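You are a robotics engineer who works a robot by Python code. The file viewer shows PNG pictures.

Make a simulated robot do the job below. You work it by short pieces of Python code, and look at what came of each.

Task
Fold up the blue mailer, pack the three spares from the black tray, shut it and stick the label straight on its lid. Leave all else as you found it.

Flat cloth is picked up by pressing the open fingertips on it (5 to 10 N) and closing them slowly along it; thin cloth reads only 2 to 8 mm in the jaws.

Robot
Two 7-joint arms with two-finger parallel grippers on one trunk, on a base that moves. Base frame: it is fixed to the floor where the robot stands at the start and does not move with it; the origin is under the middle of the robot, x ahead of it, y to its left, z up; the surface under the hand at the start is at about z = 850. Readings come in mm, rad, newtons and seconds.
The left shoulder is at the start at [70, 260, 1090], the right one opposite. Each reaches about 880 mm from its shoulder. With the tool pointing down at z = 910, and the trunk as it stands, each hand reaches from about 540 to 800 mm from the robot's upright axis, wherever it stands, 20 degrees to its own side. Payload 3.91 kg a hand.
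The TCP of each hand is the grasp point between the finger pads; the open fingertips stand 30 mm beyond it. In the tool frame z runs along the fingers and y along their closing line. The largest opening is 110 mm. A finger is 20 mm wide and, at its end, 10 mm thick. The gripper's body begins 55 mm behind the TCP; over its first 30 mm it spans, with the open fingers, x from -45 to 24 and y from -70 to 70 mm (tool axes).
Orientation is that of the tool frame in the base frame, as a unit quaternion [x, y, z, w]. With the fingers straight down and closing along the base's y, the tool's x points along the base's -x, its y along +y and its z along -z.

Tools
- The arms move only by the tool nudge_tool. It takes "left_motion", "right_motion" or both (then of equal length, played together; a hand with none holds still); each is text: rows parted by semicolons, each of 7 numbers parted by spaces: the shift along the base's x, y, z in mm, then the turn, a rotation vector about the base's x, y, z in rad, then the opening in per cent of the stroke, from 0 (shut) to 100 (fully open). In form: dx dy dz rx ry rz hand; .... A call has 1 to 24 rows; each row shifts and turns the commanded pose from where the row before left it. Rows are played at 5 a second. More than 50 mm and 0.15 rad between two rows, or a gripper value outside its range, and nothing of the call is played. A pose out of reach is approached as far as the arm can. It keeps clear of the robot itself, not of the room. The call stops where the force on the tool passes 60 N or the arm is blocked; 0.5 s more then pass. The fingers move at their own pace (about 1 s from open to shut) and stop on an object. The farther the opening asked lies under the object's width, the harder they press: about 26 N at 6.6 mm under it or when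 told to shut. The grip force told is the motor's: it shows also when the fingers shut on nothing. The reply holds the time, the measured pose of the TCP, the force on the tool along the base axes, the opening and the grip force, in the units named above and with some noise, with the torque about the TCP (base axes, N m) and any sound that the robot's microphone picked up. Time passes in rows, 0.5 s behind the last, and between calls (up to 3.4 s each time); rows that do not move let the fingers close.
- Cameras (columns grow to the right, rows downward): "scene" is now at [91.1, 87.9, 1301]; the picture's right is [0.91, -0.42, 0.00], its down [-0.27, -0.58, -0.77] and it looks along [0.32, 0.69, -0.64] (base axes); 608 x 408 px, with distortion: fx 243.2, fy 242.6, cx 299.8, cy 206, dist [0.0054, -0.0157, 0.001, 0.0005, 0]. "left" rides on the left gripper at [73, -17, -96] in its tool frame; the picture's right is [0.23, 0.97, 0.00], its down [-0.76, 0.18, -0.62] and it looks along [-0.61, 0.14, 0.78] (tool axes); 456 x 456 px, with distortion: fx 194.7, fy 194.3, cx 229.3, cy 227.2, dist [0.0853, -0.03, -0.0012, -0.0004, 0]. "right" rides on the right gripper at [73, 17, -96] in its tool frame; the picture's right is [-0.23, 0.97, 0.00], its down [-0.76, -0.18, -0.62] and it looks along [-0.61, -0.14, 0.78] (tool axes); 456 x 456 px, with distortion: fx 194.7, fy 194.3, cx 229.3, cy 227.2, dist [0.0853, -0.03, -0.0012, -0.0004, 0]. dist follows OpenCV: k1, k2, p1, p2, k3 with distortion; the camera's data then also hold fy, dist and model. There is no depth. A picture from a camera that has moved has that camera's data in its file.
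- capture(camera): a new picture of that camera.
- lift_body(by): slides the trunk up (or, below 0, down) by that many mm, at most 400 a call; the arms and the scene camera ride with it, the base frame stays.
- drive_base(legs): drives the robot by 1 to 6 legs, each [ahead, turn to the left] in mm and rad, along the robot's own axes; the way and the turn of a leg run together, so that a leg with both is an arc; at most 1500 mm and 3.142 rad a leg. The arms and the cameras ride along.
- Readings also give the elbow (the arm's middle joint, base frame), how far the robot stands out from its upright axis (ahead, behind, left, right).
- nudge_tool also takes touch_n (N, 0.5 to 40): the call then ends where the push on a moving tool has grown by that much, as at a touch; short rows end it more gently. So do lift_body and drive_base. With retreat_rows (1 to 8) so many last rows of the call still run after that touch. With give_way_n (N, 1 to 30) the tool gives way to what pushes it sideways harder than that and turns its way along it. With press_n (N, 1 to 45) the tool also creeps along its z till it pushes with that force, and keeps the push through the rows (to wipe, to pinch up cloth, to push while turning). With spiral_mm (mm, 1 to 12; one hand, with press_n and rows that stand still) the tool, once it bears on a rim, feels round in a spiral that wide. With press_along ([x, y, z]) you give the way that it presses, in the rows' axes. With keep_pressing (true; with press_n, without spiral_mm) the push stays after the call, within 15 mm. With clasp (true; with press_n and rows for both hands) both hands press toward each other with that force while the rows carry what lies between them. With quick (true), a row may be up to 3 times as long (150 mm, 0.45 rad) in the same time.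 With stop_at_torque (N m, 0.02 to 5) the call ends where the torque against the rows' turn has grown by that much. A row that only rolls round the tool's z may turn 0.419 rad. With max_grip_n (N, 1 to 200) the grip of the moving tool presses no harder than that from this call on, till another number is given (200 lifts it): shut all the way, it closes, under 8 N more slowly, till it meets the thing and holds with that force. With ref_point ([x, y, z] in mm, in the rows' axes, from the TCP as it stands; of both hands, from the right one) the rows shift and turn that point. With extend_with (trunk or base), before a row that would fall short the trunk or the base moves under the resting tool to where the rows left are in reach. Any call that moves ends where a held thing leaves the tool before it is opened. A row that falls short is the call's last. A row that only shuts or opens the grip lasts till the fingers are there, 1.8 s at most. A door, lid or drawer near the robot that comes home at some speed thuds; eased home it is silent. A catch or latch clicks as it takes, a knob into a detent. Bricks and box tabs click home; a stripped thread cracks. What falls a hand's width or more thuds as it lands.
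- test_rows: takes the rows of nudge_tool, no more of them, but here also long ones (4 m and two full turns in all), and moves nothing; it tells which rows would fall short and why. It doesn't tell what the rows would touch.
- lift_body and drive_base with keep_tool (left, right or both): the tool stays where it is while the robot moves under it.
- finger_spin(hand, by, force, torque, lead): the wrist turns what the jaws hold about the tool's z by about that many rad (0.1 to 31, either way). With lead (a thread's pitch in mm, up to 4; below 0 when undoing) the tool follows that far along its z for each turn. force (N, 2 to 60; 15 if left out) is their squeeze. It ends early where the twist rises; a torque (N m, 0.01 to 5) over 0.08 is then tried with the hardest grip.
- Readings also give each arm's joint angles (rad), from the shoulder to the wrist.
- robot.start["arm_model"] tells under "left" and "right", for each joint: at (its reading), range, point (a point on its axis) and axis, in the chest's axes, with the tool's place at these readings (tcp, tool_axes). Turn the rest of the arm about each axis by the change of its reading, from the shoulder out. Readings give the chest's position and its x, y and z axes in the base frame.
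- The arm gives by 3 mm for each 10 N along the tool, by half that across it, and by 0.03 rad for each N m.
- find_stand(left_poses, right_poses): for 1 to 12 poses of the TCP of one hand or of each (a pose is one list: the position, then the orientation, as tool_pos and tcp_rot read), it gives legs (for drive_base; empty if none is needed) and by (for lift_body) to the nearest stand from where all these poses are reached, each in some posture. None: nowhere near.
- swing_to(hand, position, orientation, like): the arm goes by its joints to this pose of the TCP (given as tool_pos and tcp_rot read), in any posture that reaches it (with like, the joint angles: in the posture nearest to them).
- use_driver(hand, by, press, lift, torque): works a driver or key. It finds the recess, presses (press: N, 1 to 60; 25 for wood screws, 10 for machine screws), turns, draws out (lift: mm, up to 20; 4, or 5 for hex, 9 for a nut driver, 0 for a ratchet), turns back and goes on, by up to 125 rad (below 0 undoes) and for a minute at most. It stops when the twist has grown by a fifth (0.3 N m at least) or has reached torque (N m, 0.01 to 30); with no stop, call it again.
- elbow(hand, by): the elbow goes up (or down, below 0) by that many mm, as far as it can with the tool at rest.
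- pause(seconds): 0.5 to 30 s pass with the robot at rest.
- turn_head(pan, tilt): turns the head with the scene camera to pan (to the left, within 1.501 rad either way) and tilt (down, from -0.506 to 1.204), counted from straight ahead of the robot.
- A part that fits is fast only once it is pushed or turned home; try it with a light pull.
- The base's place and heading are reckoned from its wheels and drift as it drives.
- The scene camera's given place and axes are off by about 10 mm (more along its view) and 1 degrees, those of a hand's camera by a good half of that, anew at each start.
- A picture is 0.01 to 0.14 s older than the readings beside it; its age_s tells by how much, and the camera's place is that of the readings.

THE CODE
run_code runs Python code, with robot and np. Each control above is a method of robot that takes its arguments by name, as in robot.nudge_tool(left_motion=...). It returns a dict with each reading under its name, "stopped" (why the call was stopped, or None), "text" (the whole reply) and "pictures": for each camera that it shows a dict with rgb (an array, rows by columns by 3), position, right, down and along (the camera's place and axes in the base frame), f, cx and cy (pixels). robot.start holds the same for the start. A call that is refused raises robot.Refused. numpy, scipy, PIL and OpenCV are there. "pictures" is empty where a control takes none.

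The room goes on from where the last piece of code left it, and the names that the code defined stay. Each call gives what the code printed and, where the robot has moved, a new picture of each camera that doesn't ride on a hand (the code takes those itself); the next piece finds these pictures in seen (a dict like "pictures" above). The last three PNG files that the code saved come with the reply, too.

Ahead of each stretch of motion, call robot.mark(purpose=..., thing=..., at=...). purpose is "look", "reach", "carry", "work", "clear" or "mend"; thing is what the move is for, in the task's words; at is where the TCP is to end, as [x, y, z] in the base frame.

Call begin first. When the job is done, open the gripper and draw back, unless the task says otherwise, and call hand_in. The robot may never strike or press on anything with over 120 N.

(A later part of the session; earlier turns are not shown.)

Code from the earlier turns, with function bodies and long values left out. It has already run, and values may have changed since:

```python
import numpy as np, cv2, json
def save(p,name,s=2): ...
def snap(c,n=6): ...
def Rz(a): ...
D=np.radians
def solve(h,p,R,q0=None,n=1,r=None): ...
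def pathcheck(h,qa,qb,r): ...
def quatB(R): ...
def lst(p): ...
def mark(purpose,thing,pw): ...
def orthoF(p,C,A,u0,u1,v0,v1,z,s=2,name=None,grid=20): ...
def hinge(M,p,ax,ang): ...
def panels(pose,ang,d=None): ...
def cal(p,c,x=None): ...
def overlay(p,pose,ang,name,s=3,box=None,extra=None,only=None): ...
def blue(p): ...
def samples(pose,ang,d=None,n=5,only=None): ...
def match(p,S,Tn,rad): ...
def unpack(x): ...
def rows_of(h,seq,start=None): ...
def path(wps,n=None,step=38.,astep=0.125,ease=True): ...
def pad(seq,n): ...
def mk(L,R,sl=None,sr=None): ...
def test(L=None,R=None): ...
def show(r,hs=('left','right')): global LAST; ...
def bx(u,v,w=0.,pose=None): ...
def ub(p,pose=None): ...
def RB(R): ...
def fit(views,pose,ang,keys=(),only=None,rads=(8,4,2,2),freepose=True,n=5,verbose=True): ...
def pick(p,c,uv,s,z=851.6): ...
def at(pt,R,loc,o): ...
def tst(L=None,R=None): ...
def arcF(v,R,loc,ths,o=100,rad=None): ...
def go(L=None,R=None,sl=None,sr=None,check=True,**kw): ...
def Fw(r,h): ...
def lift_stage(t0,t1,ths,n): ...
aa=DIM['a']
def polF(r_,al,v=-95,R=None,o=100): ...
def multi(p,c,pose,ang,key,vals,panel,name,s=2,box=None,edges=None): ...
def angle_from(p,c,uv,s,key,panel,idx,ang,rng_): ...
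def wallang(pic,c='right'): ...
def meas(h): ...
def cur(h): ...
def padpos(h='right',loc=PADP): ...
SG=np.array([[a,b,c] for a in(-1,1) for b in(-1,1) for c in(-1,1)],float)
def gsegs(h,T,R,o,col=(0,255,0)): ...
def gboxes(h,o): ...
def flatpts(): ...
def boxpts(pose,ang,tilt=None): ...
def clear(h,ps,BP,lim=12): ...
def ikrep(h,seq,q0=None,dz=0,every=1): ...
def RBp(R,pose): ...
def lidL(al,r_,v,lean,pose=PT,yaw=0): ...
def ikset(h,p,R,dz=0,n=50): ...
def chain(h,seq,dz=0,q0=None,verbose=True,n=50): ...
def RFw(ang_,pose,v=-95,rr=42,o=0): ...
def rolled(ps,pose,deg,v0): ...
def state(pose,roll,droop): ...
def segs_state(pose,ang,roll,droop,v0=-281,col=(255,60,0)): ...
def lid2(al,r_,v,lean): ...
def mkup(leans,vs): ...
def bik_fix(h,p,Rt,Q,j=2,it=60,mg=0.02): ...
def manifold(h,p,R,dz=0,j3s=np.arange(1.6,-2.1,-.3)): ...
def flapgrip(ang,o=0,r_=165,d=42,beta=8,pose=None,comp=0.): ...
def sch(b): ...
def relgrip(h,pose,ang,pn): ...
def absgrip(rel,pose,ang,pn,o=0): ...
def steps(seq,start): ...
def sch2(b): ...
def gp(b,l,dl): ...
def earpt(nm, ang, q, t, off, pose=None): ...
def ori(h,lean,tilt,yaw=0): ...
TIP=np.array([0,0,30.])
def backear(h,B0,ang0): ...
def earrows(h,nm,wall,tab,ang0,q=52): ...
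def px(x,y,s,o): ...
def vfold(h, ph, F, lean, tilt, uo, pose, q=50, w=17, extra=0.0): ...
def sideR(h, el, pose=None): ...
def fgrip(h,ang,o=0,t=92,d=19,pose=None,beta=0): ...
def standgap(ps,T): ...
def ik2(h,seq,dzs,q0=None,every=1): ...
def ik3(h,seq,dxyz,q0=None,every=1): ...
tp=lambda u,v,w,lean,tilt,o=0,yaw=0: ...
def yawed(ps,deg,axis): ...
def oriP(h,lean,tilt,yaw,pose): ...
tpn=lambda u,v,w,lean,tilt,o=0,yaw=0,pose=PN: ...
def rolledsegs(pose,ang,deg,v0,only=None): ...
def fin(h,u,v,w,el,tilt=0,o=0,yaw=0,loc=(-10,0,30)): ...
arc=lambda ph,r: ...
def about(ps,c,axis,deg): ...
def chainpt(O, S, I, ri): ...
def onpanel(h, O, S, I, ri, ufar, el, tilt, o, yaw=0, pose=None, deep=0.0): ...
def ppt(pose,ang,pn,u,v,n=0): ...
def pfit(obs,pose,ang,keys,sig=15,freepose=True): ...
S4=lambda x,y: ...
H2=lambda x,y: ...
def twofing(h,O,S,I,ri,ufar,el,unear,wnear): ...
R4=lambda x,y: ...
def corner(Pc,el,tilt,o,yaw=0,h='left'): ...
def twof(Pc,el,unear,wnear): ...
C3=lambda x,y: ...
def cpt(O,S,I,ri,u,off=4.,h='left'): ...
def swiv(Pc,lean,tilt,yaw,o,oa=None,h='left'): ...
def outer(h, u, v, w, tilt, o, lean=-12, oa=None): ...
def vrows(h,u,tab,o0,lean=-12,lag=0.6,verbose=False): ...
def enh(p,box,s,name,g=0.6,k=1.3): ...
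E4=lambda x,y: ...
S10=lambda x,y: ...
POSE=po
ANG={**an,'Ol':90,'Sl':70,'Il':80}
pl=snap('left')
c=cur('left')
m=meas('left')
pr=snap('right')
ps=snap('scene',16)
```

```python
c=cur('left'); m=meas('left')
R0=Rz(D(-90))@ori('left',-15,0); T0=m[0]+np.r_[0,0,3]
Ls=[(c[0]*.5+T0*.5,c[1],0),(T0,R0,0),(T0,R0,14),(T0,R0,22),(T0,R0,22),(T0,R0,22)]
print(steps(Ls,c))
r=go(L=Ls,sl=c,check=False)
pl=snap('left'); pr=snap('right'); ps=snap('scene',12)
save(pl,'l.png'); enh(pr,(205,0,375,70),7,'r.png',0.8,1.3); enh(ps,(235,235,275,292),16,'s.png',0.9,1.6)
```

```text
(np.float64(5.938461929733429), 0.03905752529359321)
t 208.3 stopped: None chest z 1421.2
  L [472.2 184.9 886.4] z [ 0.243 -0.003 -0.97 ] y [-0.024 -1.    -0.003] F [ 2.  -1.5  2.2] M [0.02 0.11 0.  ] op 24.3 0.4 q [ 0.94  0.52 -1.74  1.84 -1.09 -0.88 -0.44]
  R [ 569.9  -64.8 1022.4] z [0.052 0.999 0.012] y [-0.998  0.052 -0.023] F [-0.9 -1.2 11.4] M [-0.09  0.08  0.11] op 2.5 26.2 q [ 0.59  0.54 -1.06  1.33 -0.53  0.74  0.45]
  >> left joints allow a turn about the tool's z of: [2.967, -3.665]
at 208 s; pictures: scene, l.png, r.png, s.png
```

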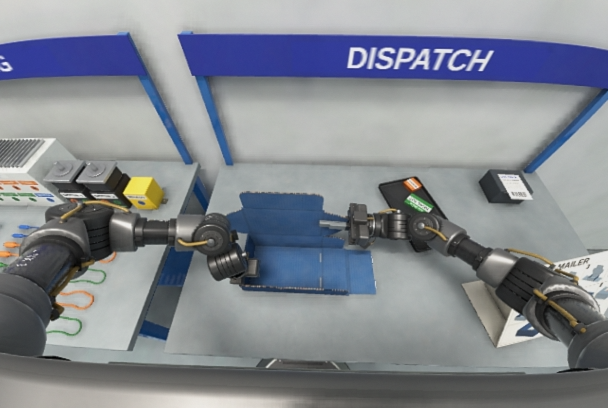

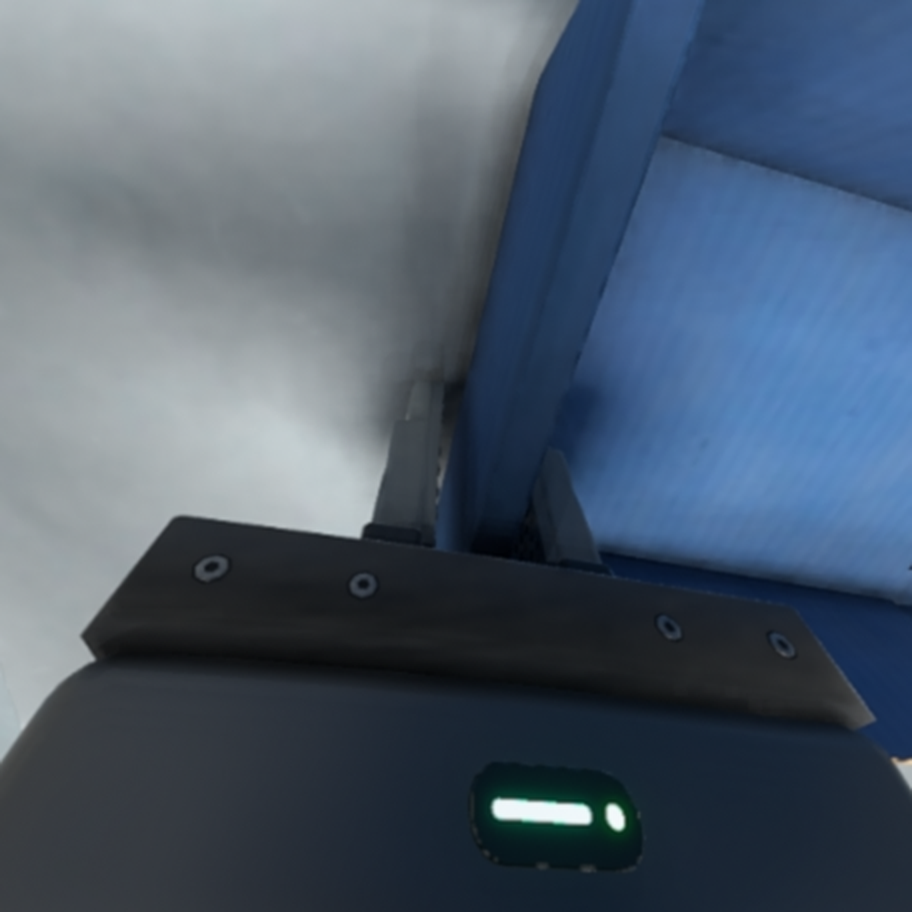

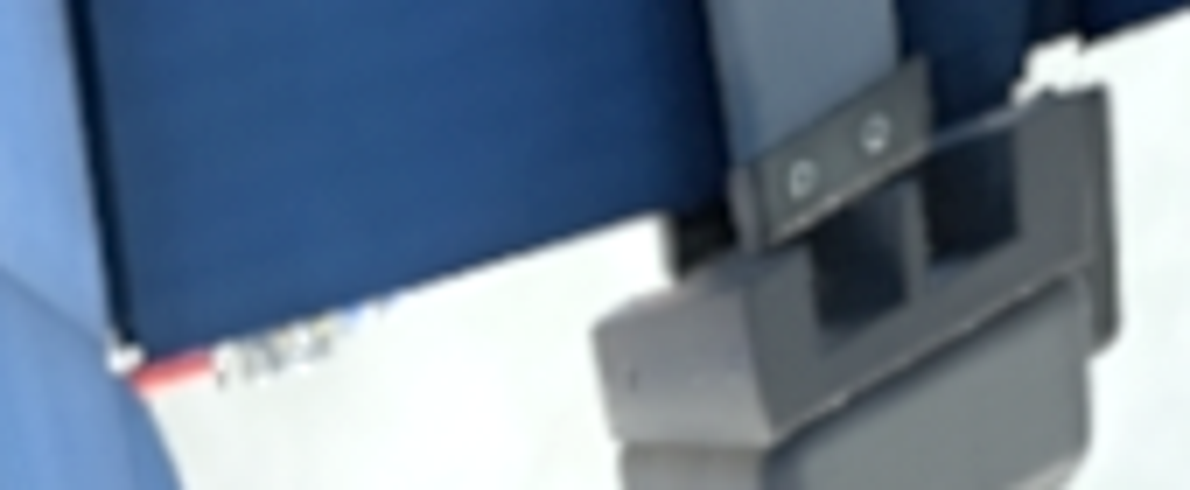

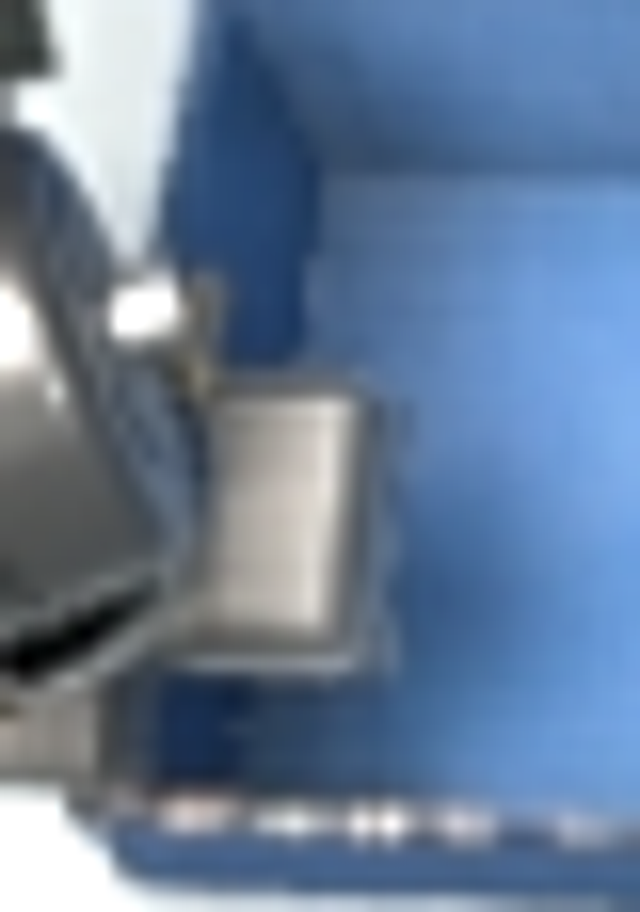

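```python
psc,plc,prc=cal(ps,'scene'),cal(pl,'left'),cal(pr,'right')
m=meas('left'); ex=[]
def boxsegs(ps_,c,e,Rb,col):
    X=ps_[0]+(c+(SG*e)@Rb.T)@ps_[1].T
    return [(X[i],X[j],col) for i in range(8) for j in range(i) if (SG[i]!=SG[j]).sum()==1]
for n,c_,e,Rb in gboxes('left',22):
    if n in('body','car','fing+','cam'): ex+=boxsegs(m,c_,e,Rb,(0,255,0))
A9={**ANG,'Ol':90,'Sl':88,'Il':88,'F':86,'B':90}
overlay(prc,POSE,A9,'r.png',7,box=(250,0,385,140),extra=ex,only=['F','B','Ol','Sl'])
enh(pr,(250,0,385,140),7,'r2.png',0.7,1.2)
enh(ps,(195,215,275,295),10,'s.png',0.7,1.2)
```

```text
at 208 s; pictures: r.png, r2.png, s.png
```

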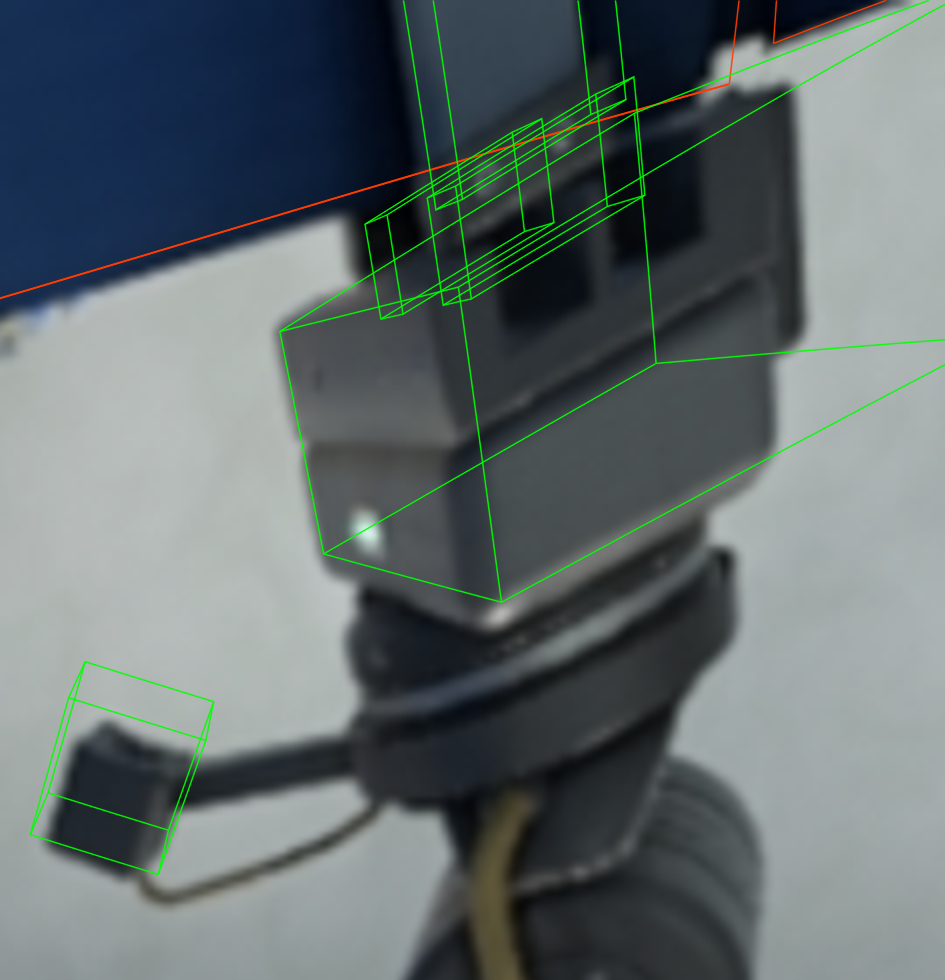

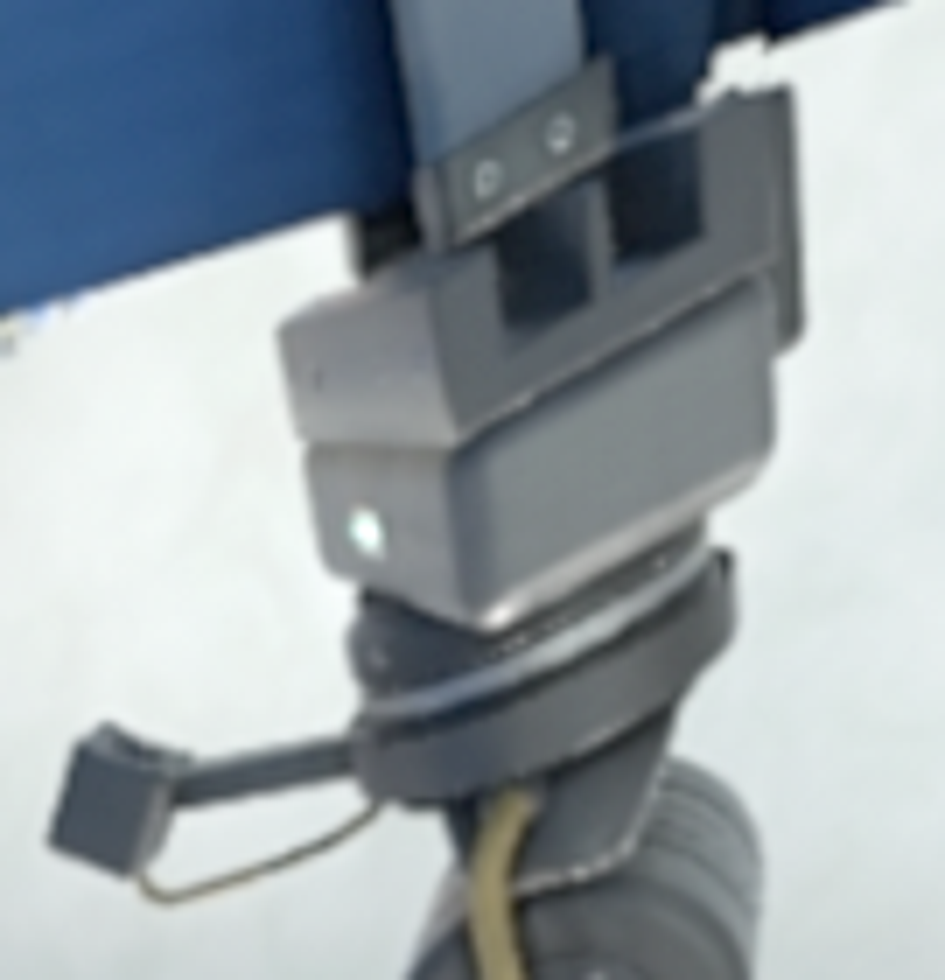

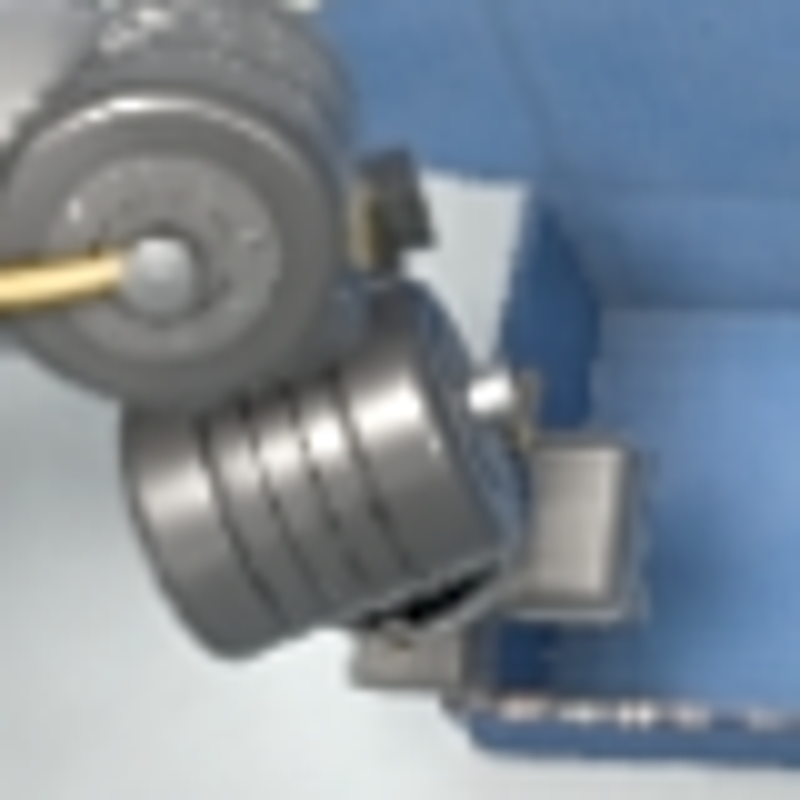

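```python
c=cur('left'); print(ub(c[0]+30*c[1][:,2]).round(1))
Rg=Rz(D(-90))@ori('left',-24,-1)
tgt=at(bx(20,117.6,19),Rg,TIP,22)
Ls=path([(c[0],c[1],22),tgt],n=5)+[(tgt[0],tgt[1],0)]*3
print(steps(Ls,c)); ik3('left',Ls[-1:],[0,0,0])
mark('mend','left inner wall of the mailer (press its tabs home)',tgt[0])
r=go(L=Ls,max_grip_n=8)
c=cur('left')
r=go(L=[(c[0],c[1],0)]*7,sl=c,check=False,press_n=35,press_along=[0,0,-1])
m=meas('left'); print(ub(m[0]+30*m[1][:,2]).round(1))
pr=snap('right'); ps=snap('scene',12)
enh(pr,(205,0,375,70),7,'r.png',0.8,1.3); enh(ps,(235,235,275,292),16,'s.png',0.9,1.6)
```

```text
[-19.9 117.4   5.3]
(np.float64(9.890213135991512), 0.045398152813824214)
   0 [507. 184. 898.] q [ 0.95  0.54 -1.76  1.85 -0.94 -1.03 -0.56] err 0.0 0.000 elbow [ 420.  429. 1218.] wrist [ 430.  183. 1071.] 
t 211.5 stopped: None chest z 1421.6
  L [505.8 187.7 897.2] z [ 0.406  0.003 -0.914] y [-0.023 -1.    -0.014] F [-3.8  8.1 -0.6] M [-0.37 -0.02 -0.19] op 19.0 6.3 q [ 0.94  0.55 -1.76  1.85 -0.92 -1.04 -0.57]
  R [ 571.2  -66.8 1020.6] z [0.066 0.998 0.009] y [-0.997  0.066 -0.032] F [ 1.1 -5.4 11.7] M [-0.14 -0.12 -0.16] op 2.7 26.0 q [ 0.58  0.55 -1.05  1.33 -0.52  0.73  0.45]
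  >> left joints allow a turn about the tool's z of: [2.967, -6.283]
t 213.2 stopped: None chest z 1420.8
  L [504.5 187.2 890.2] z [ 0.381  0.009 -0.925] y [-0.025 -0.999 -0.021] F [-4.7  6.9 35.1] M [-0.04  1.2  -0.09] op 19.2 8.2 q [ 0.94  0.54 -1.75  1.82 -0.94 -1.   -0.58]
  R [ 569.   -68.4 1020.8] z [0.065 0.998 0.011] y [-0.997  0.065 -0.04 ] F [ 1.7 -2.5  9.1] M [-0.1  -0.24 -0.22] op 2.7 25.9 q [ 0.58  0.54 -1.06  1.33 -0.52  0.73  0.44]
  >> left joints allow a turn about the tool's z of: [2.793, -6.283]
[ 16.7 120.6  11. ]
at 213 s; pictures: scene, r.png, s.png
```

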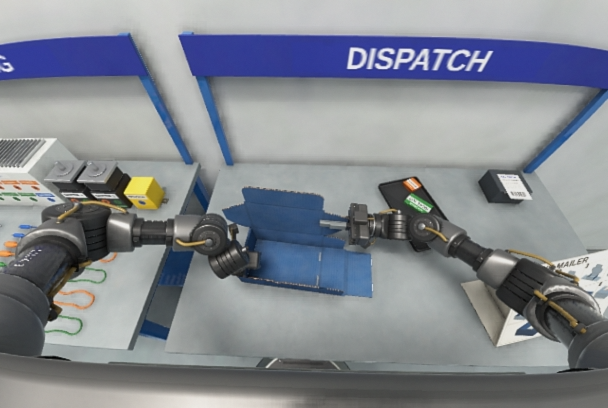

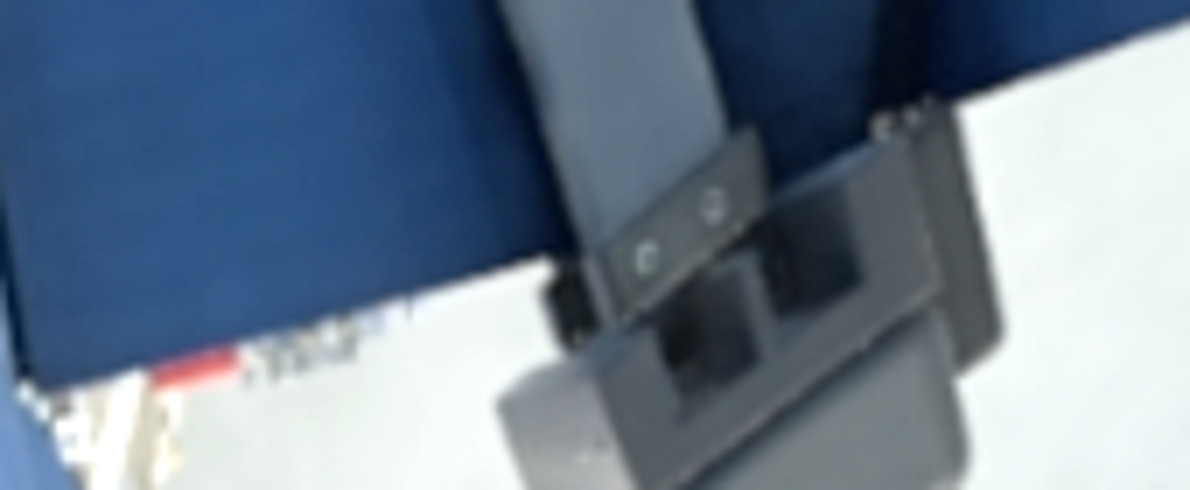

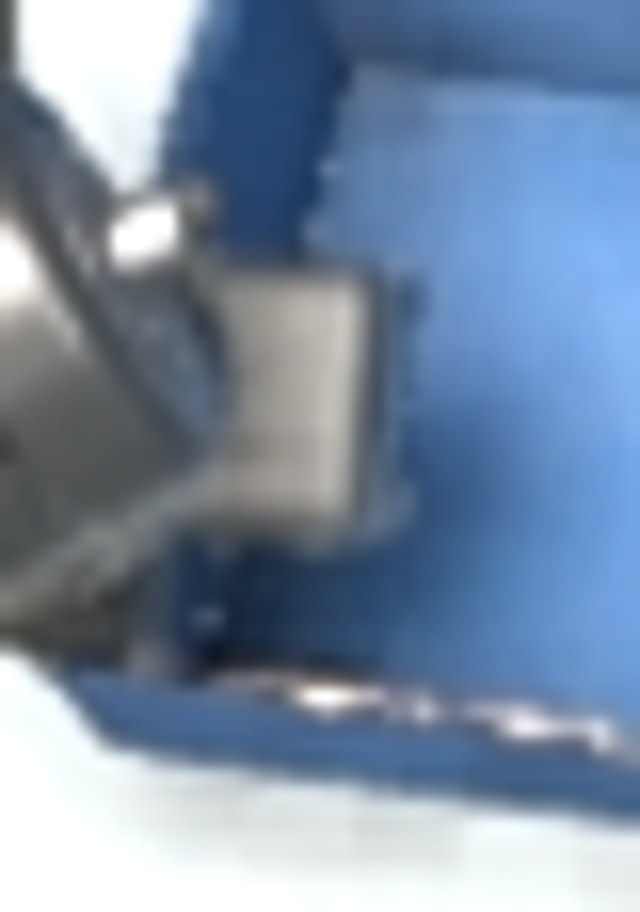

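```python
pl=snap('left'); psc,plc,prc=cal(ps,'scene'),cal(pl,'left'),cal(pr,'right')
P0=np.array([508,74,851.5,D(-6.5)])
po,an=fit([('scene',ps)],P0,A9,keys=(),only=['Ir','Or'],rads=(6,3,2))
overlay(psc,po,A9,'s.png',4,box=(170,140,420,320)); overlay(plc,po,A9,'l.png',2)
```

```text
fit [19] rms 0.07 [509.5  69.4 851.5] yaw -6.19 {}
at 213 s; pictures: s.png, l.png
```

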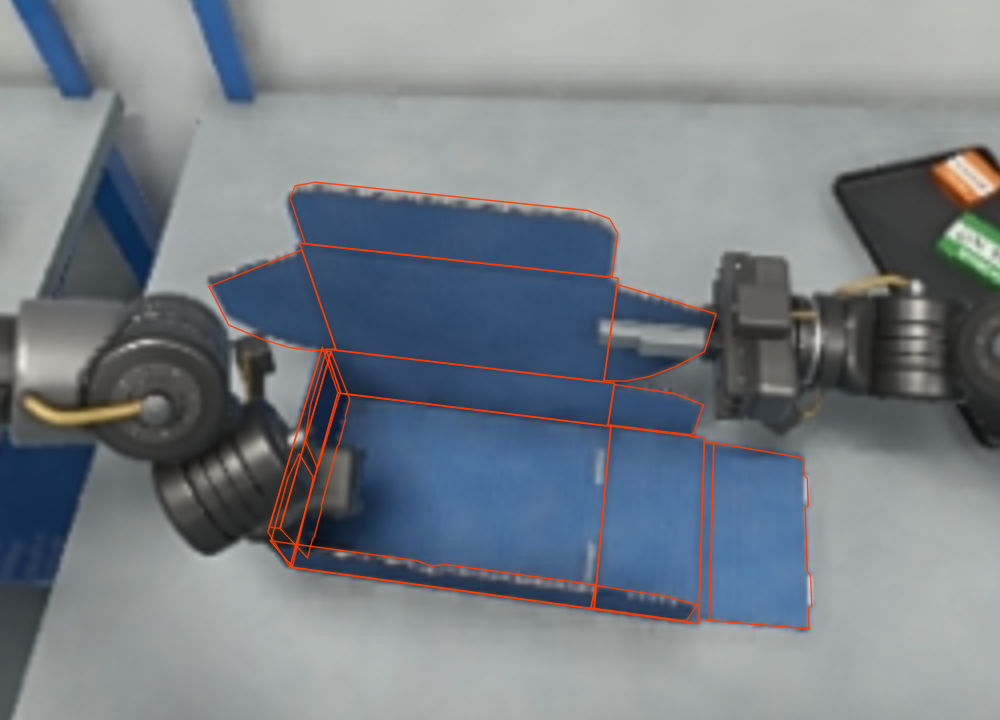

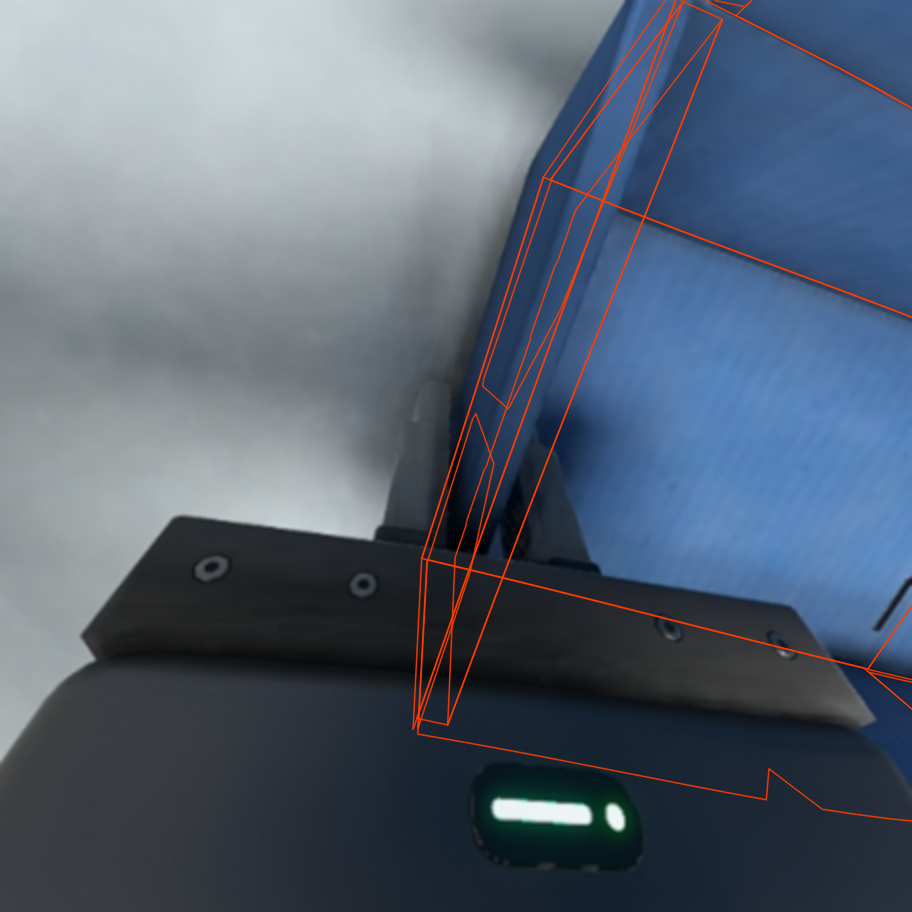

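```python
m=meas('left'); c=cur('left'); print(ub(m[0]+30*m[1][:,2],po).round(1))
piv=bx(aa,-110,0,po); Rr=Rz(D(2.7)); POSE=np.r_[piv+Rr@(po[:3]-piv),po[3]+D(2.7)]; eu=RB(np.eye(3))[:,0]; ev=RB(np.eye(3))[:,1]
Rg=Rz(D(-90))@ori('left',-24,0)
tgt=at(bx(-5,119.3,15.5),Rg,TIP,0)
up=(m[0]+np.r_[0,0,2.5],m[1],0)
Ls=[(c[0]*.5+up[0]*.5,c[1],0),up]+path([up,tgt],n=4)+[tgt]*3
print(steps(Ls,c))
r=go(L=Ls,sl=c,max_grip_n=14)
m=meas('left'); print(ub(m[0]+30*m[1][:,2]).round(1))
pl=snap('left'); ps=snap('scene',12); save(pl,'l.png'); enh(ps,(235,230,275,287),16,'s.png',0.9,1.6)
```

```text
[ -6.4 118.1  11. ]
(np.float64(6.413470037159966), 0.036266513480068666)
t 215.2 stopped: None chest z 1420.6
  L [493.5 185.9 891.8] z [ 0.385 -0.023 -0.923] y [-0.058 -0.998  0.001] F [-0.5  3.8 -0.2] M [ 0.07  0.33 -0.07] op 8.7 13.0 q [ 0.93  0.57 -1.78  1.87 -0.87 -1.02 -0.64]
  R [ 569.8  -65.1 1020.1] z [0.059 0.998 0.012] y [-0.998  0.059 -0.03 ] F [ 1.  -4.3 12.1] M [-0.07 -0.09 -0.07] op 2.6 25.8 q [ 0.58  0.54 -1.06  1.33 -0.53  0.73  0.45]
  >> left joints allow a turn about the tool's z of: [2.793, -6.283]
[ -6.2 118.9  12.6]
at 215 s; pictures: scene, l.png, s.png
```

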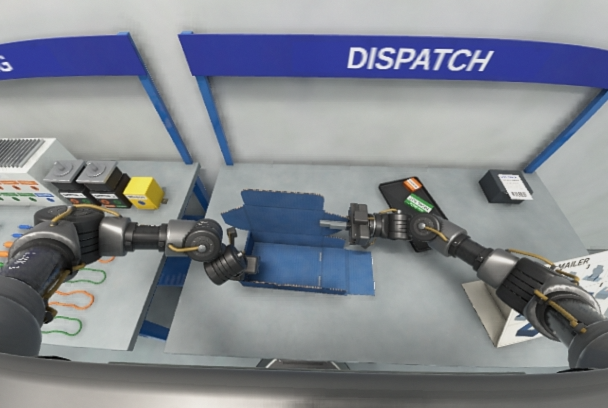

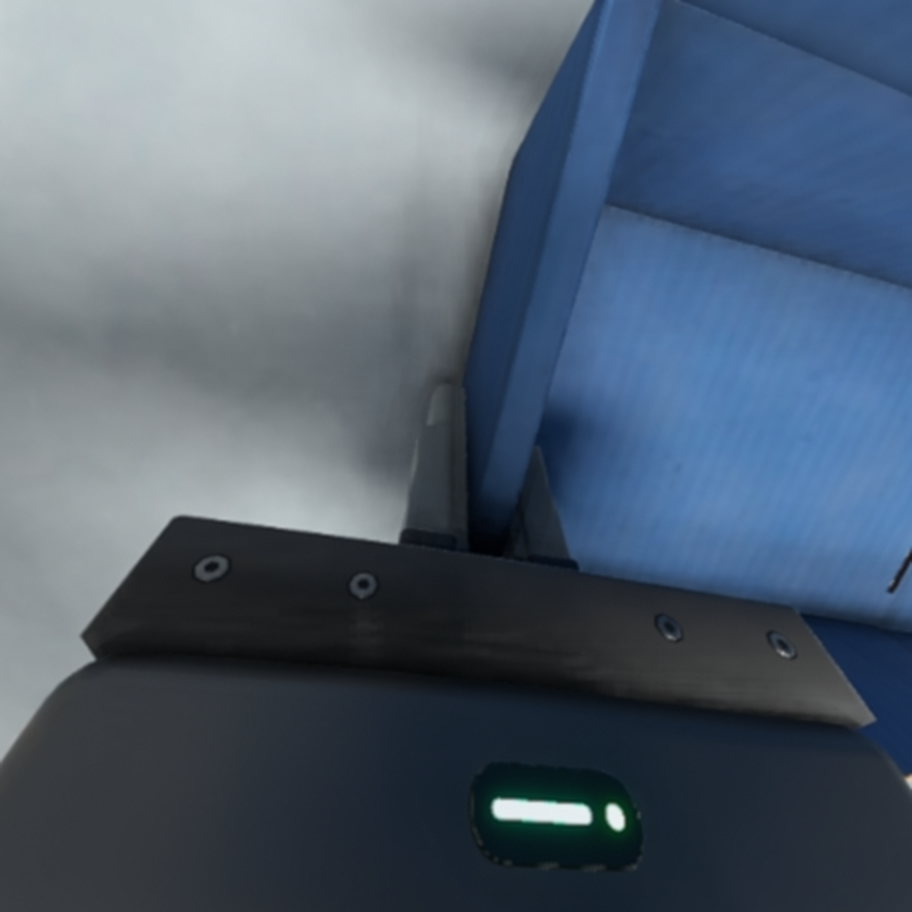

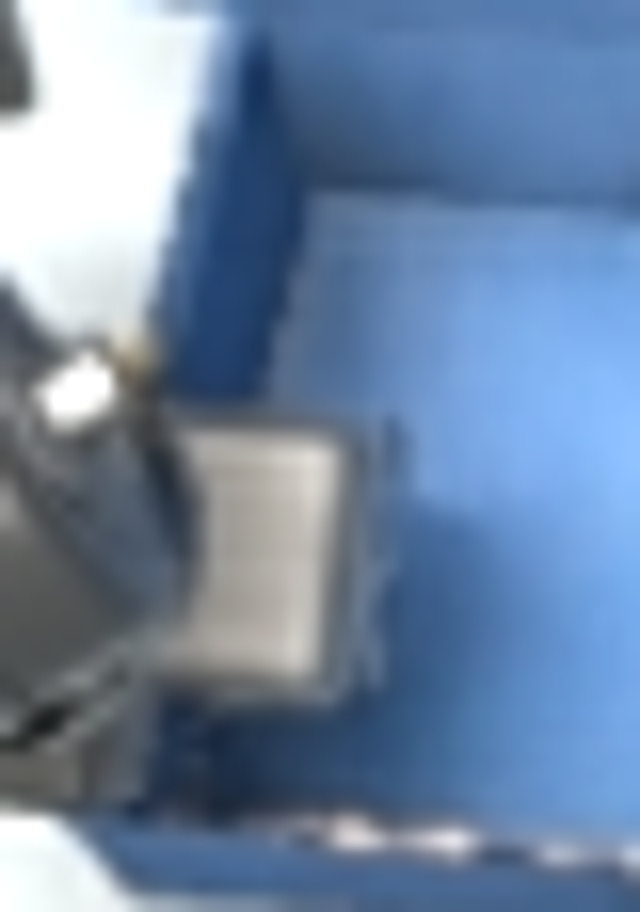

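```python
c=cur('left')
r=go(L=[(c[0],c[1],0)]*8,sl=c,check=False,press_n=40,press_along=[0,0,-1],max_grip_n=8)
m=meas('left'); print(ub(m[0]+30*m[1][:,2]).round(1))
pr=snap('right'); ps=snap('scene',12)
enh(pr,(205,0,375,70),7,'r.png',0.8,1.3); enh(ps,(235,230,275,287),16,'s.png',0.9,1.6)
```

```text
t 217.1 stopped: None chest z 1420.1
  L [493.  186.6 889.2] z [ 0.378 -0.021 -0.926] y [-0.056 -0.998 -0.   ] F [-5.1  6.5 39.9] M [0.29 1.49 0.11] op 9.1 8.7 q [ 0.92  0.57 -1.76  1.85 -0.87 -1.   -0.65]
  R [ 568.5  -67.4 1020.7] z [0.059 0.998 0.013] y [-0.998  0.059 -0.036] F [ 0.7 -1.8  9.1] M [ 0.14 -0.13 -0.03] op 2.6 25.4 q [ 0.58  0.54 -1.06  1.33 -0.53  0.73  0.44]
  >> left joints allow a turn about the tool's z of: [2.793, -6.283]
[ -7.  119.6   9.9]
at 217 s; pictures: scene, r.png, s.png
```

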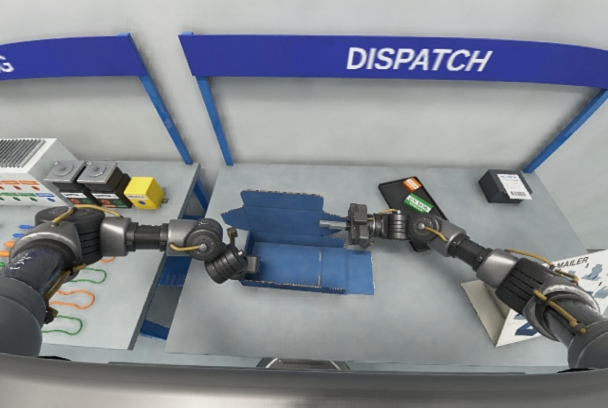

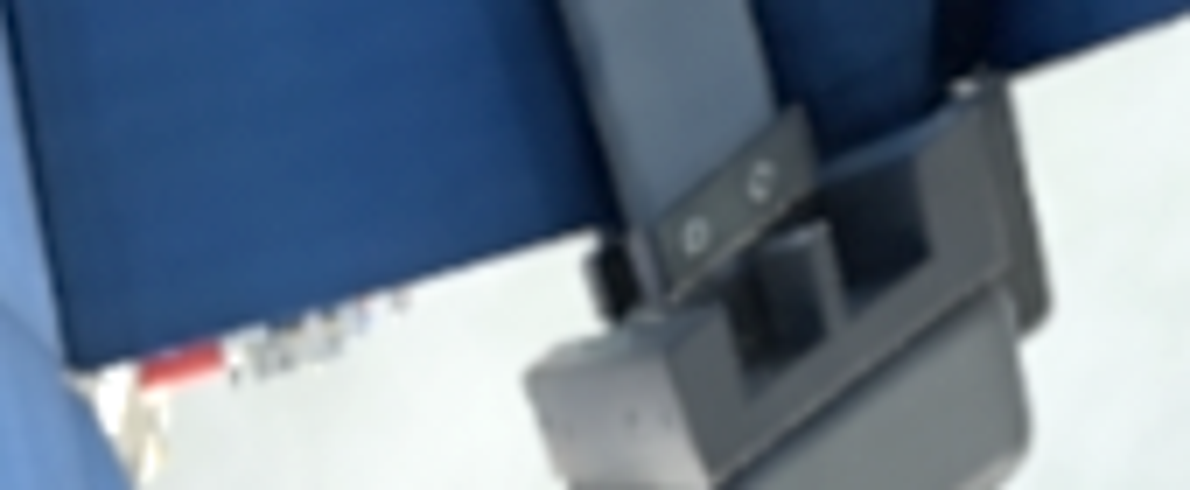

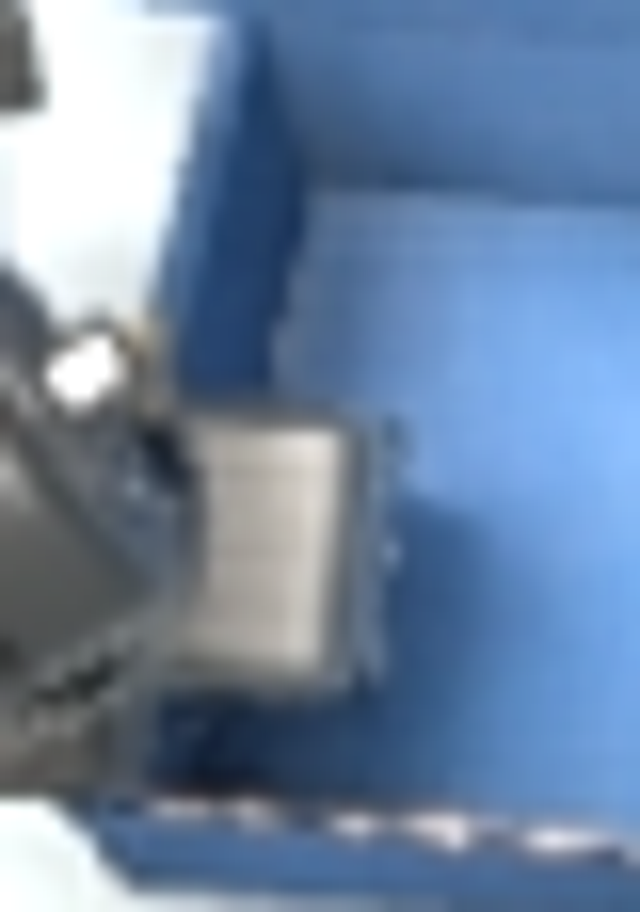

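```python
c=cur('left'); m=meas('left')
T0=m[0]+np.r_[0,0,5]; R0=Rz(D(-90))@ori('left',-24,0)
Ls=[(c[0],c[1],14),(c[0],c[1],24),(c[0]*.6+T0*.4,c[1],24),(c[0]*.25+T0*.75,R0,24),(T0,R0,24),(T0,R0,24),(T0,R0,24)]
print(steps(Ls,c))
r=go(L=Ls,sl=c,check=False)
pl=snap('left'); pr=snap('right'); ps=snap('scene',12)
save(pl,'l.png'); enh(pr,(205,0,375,70),7,'r.png',0.8,1.3); enh(ps,(235,230,275,287),16,'s.png',0.9,1.6)
```

```text
(np.float64(6.681058123732155), 0.015779743291753155)
t 220.0 stopped: None chest z 1421.1
  L [490.2 187.4 892. ] z [ 0.384 -0.017 -0.923] y [-0.057 -0.998 -0.006] F [-0.3 -0.9  0.5] M [-0.03 -0.01  0.01] op 26.3 0.5 q [ 0.92  0.57 -1.76  1.88 -0.89 -1.03 -0.63]
  R [ 569.5  -65.3 1021. ] z [0.057 0.998 0.012] y [-0.998  0.057 -0.028] F [-0.1 -2.  12.2] M [-0.28 -0.01 -0.02] op 2.6 26.1 q [ 0.58  0.54 -1.06  1.33 -0.53  0.73  0.45]
  >> left joints allow a turn about the tool's z of: [2.793, -6.283]
at 220 s; pictures: scene, l.png, r.png, s.png
```

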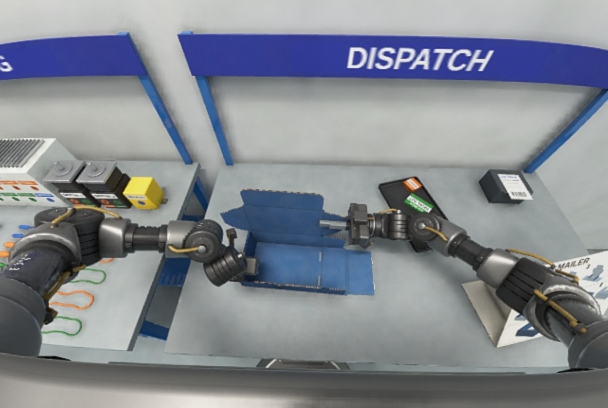

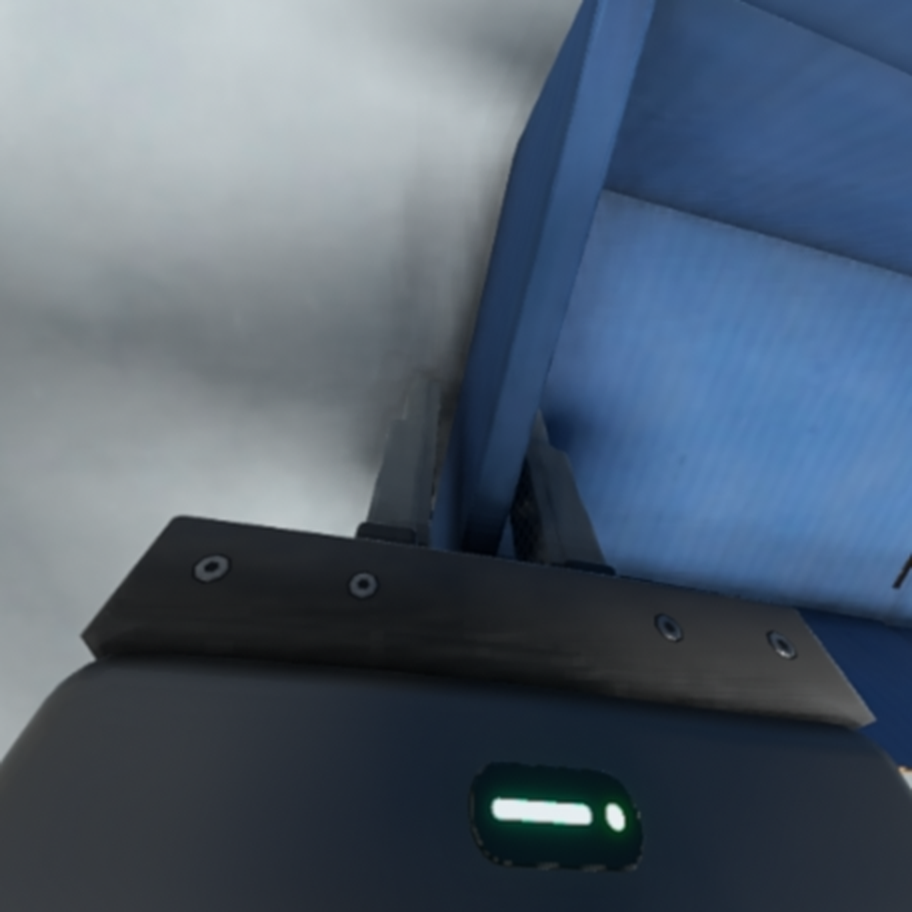

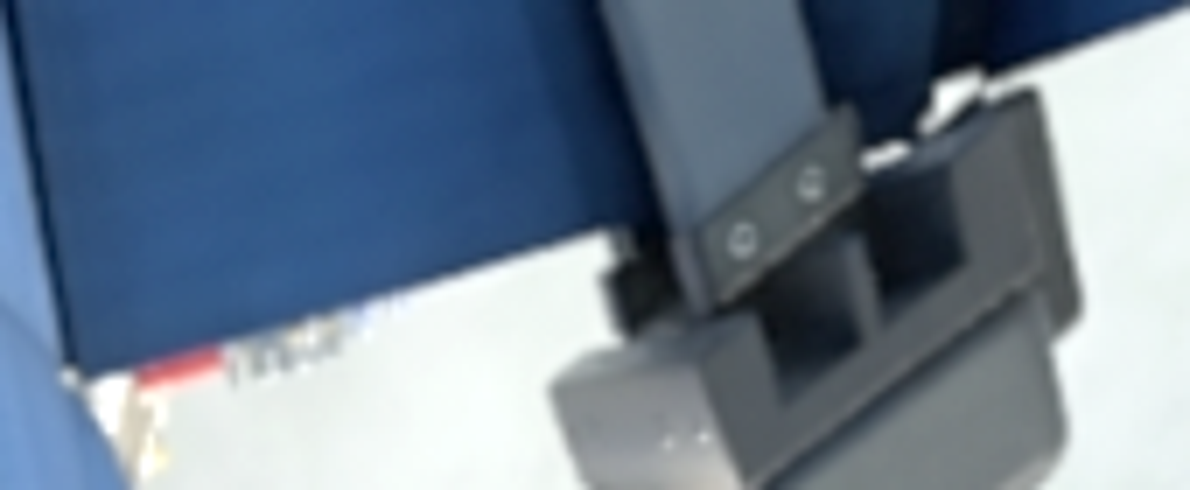

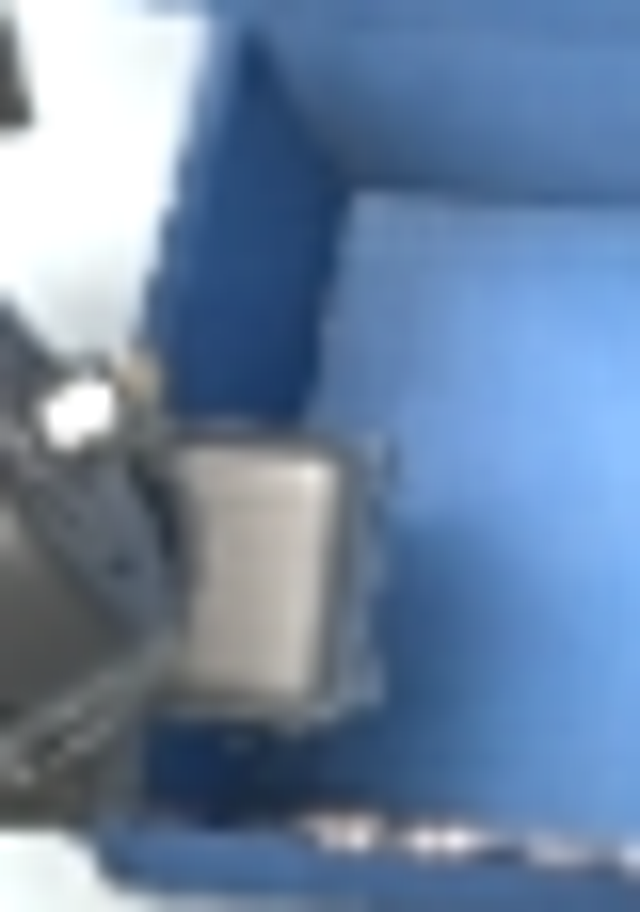

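```python
c=cur('left'); T1=c[0]+np.r_[0,0,7]+ev*0.5
Ls=[(c[0]*.5+T1*.5,R0,24),(T1,R0,16),(T1,R0,0),(T1,R0,0),(T1,R0,0)]
r=go(L=Ls,sl=c,check=False,max_grip_n=18)
m=meas('left'); print(ub(m[0]+30*m[1][:,2]).round(1))
c=cur('left')
r=go(L=[(c[0],c[1],0)]*9,sl=c,check=False,press_n=44,press_along=[0,0,-1])
m=meas('left'); print(ub(m[0]+30*m[1][:,2]).round(1))
pr=snap('right'); ps=snap('scene',12)
enh(pr,(205,0,375,70),7,'r.png',0.8,1.3); enh(ps,(235,230,275,287),16,'s.png',0.9,1.6)
```

```text
t 222.2 stopped: None chest z 1421.1
  L [489.2 188.6 898.4] z [ 0.402 -0.024 -0.915] y [-0.065 -0.998 -0.003] F [-1.5  3.4 -0.6] M [-0.09  0.05  0.  ] op 8.8 18.2 q [ 0.92  0.59 -1.76  1.91 -0.87 -1.05 -0.65]
  R [ 569.5  -64.8 1021. ] z [0.059 0.998 0.012] y [-0.998  0.059 -0.03 ] F [-0.2 -2.4 11.4] M [-0.05  0.02 -0.07] op 2.6 26.6 q [ 0.58  0.54 -1.06  1.33 -0.53  0.73  0.45]
  >> left joints allow a turn about the tool's z of: [2.793, -6.283]
[-10.3 121.2  19.4]
t 224.2 stopped: None chest z 1421.6
  L [489.3 187.4 890.1] z [ 0.402 -0.024 -0.915] y [-0.065 -0.998 -0.003] F [-2.2  5.1 42.9] M [ 0.15  0.73 -0.03] op 9.3 16.1 q [ 0.91  0.59 -1.77  1.88 -0.8  -1.04 -0.71]
  R [ 567.7  -66.5 1021.1] z [0.059 0.998 0.013] y [-0.998  0.059 -0.036] F [1.7 0.2 8.9] M [-0.12 -0.11 -0.12] op 2.6 26.3 q [ 0.58  0.54 -1.06  1.32 -0.53  0.73  0.44]
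  >> left joints allow a turn about the tool's z of: [2.793, -5.934]
[-10.1 120.1  11.1]
at 224 s; pictures: scene, r.png, s.png
```

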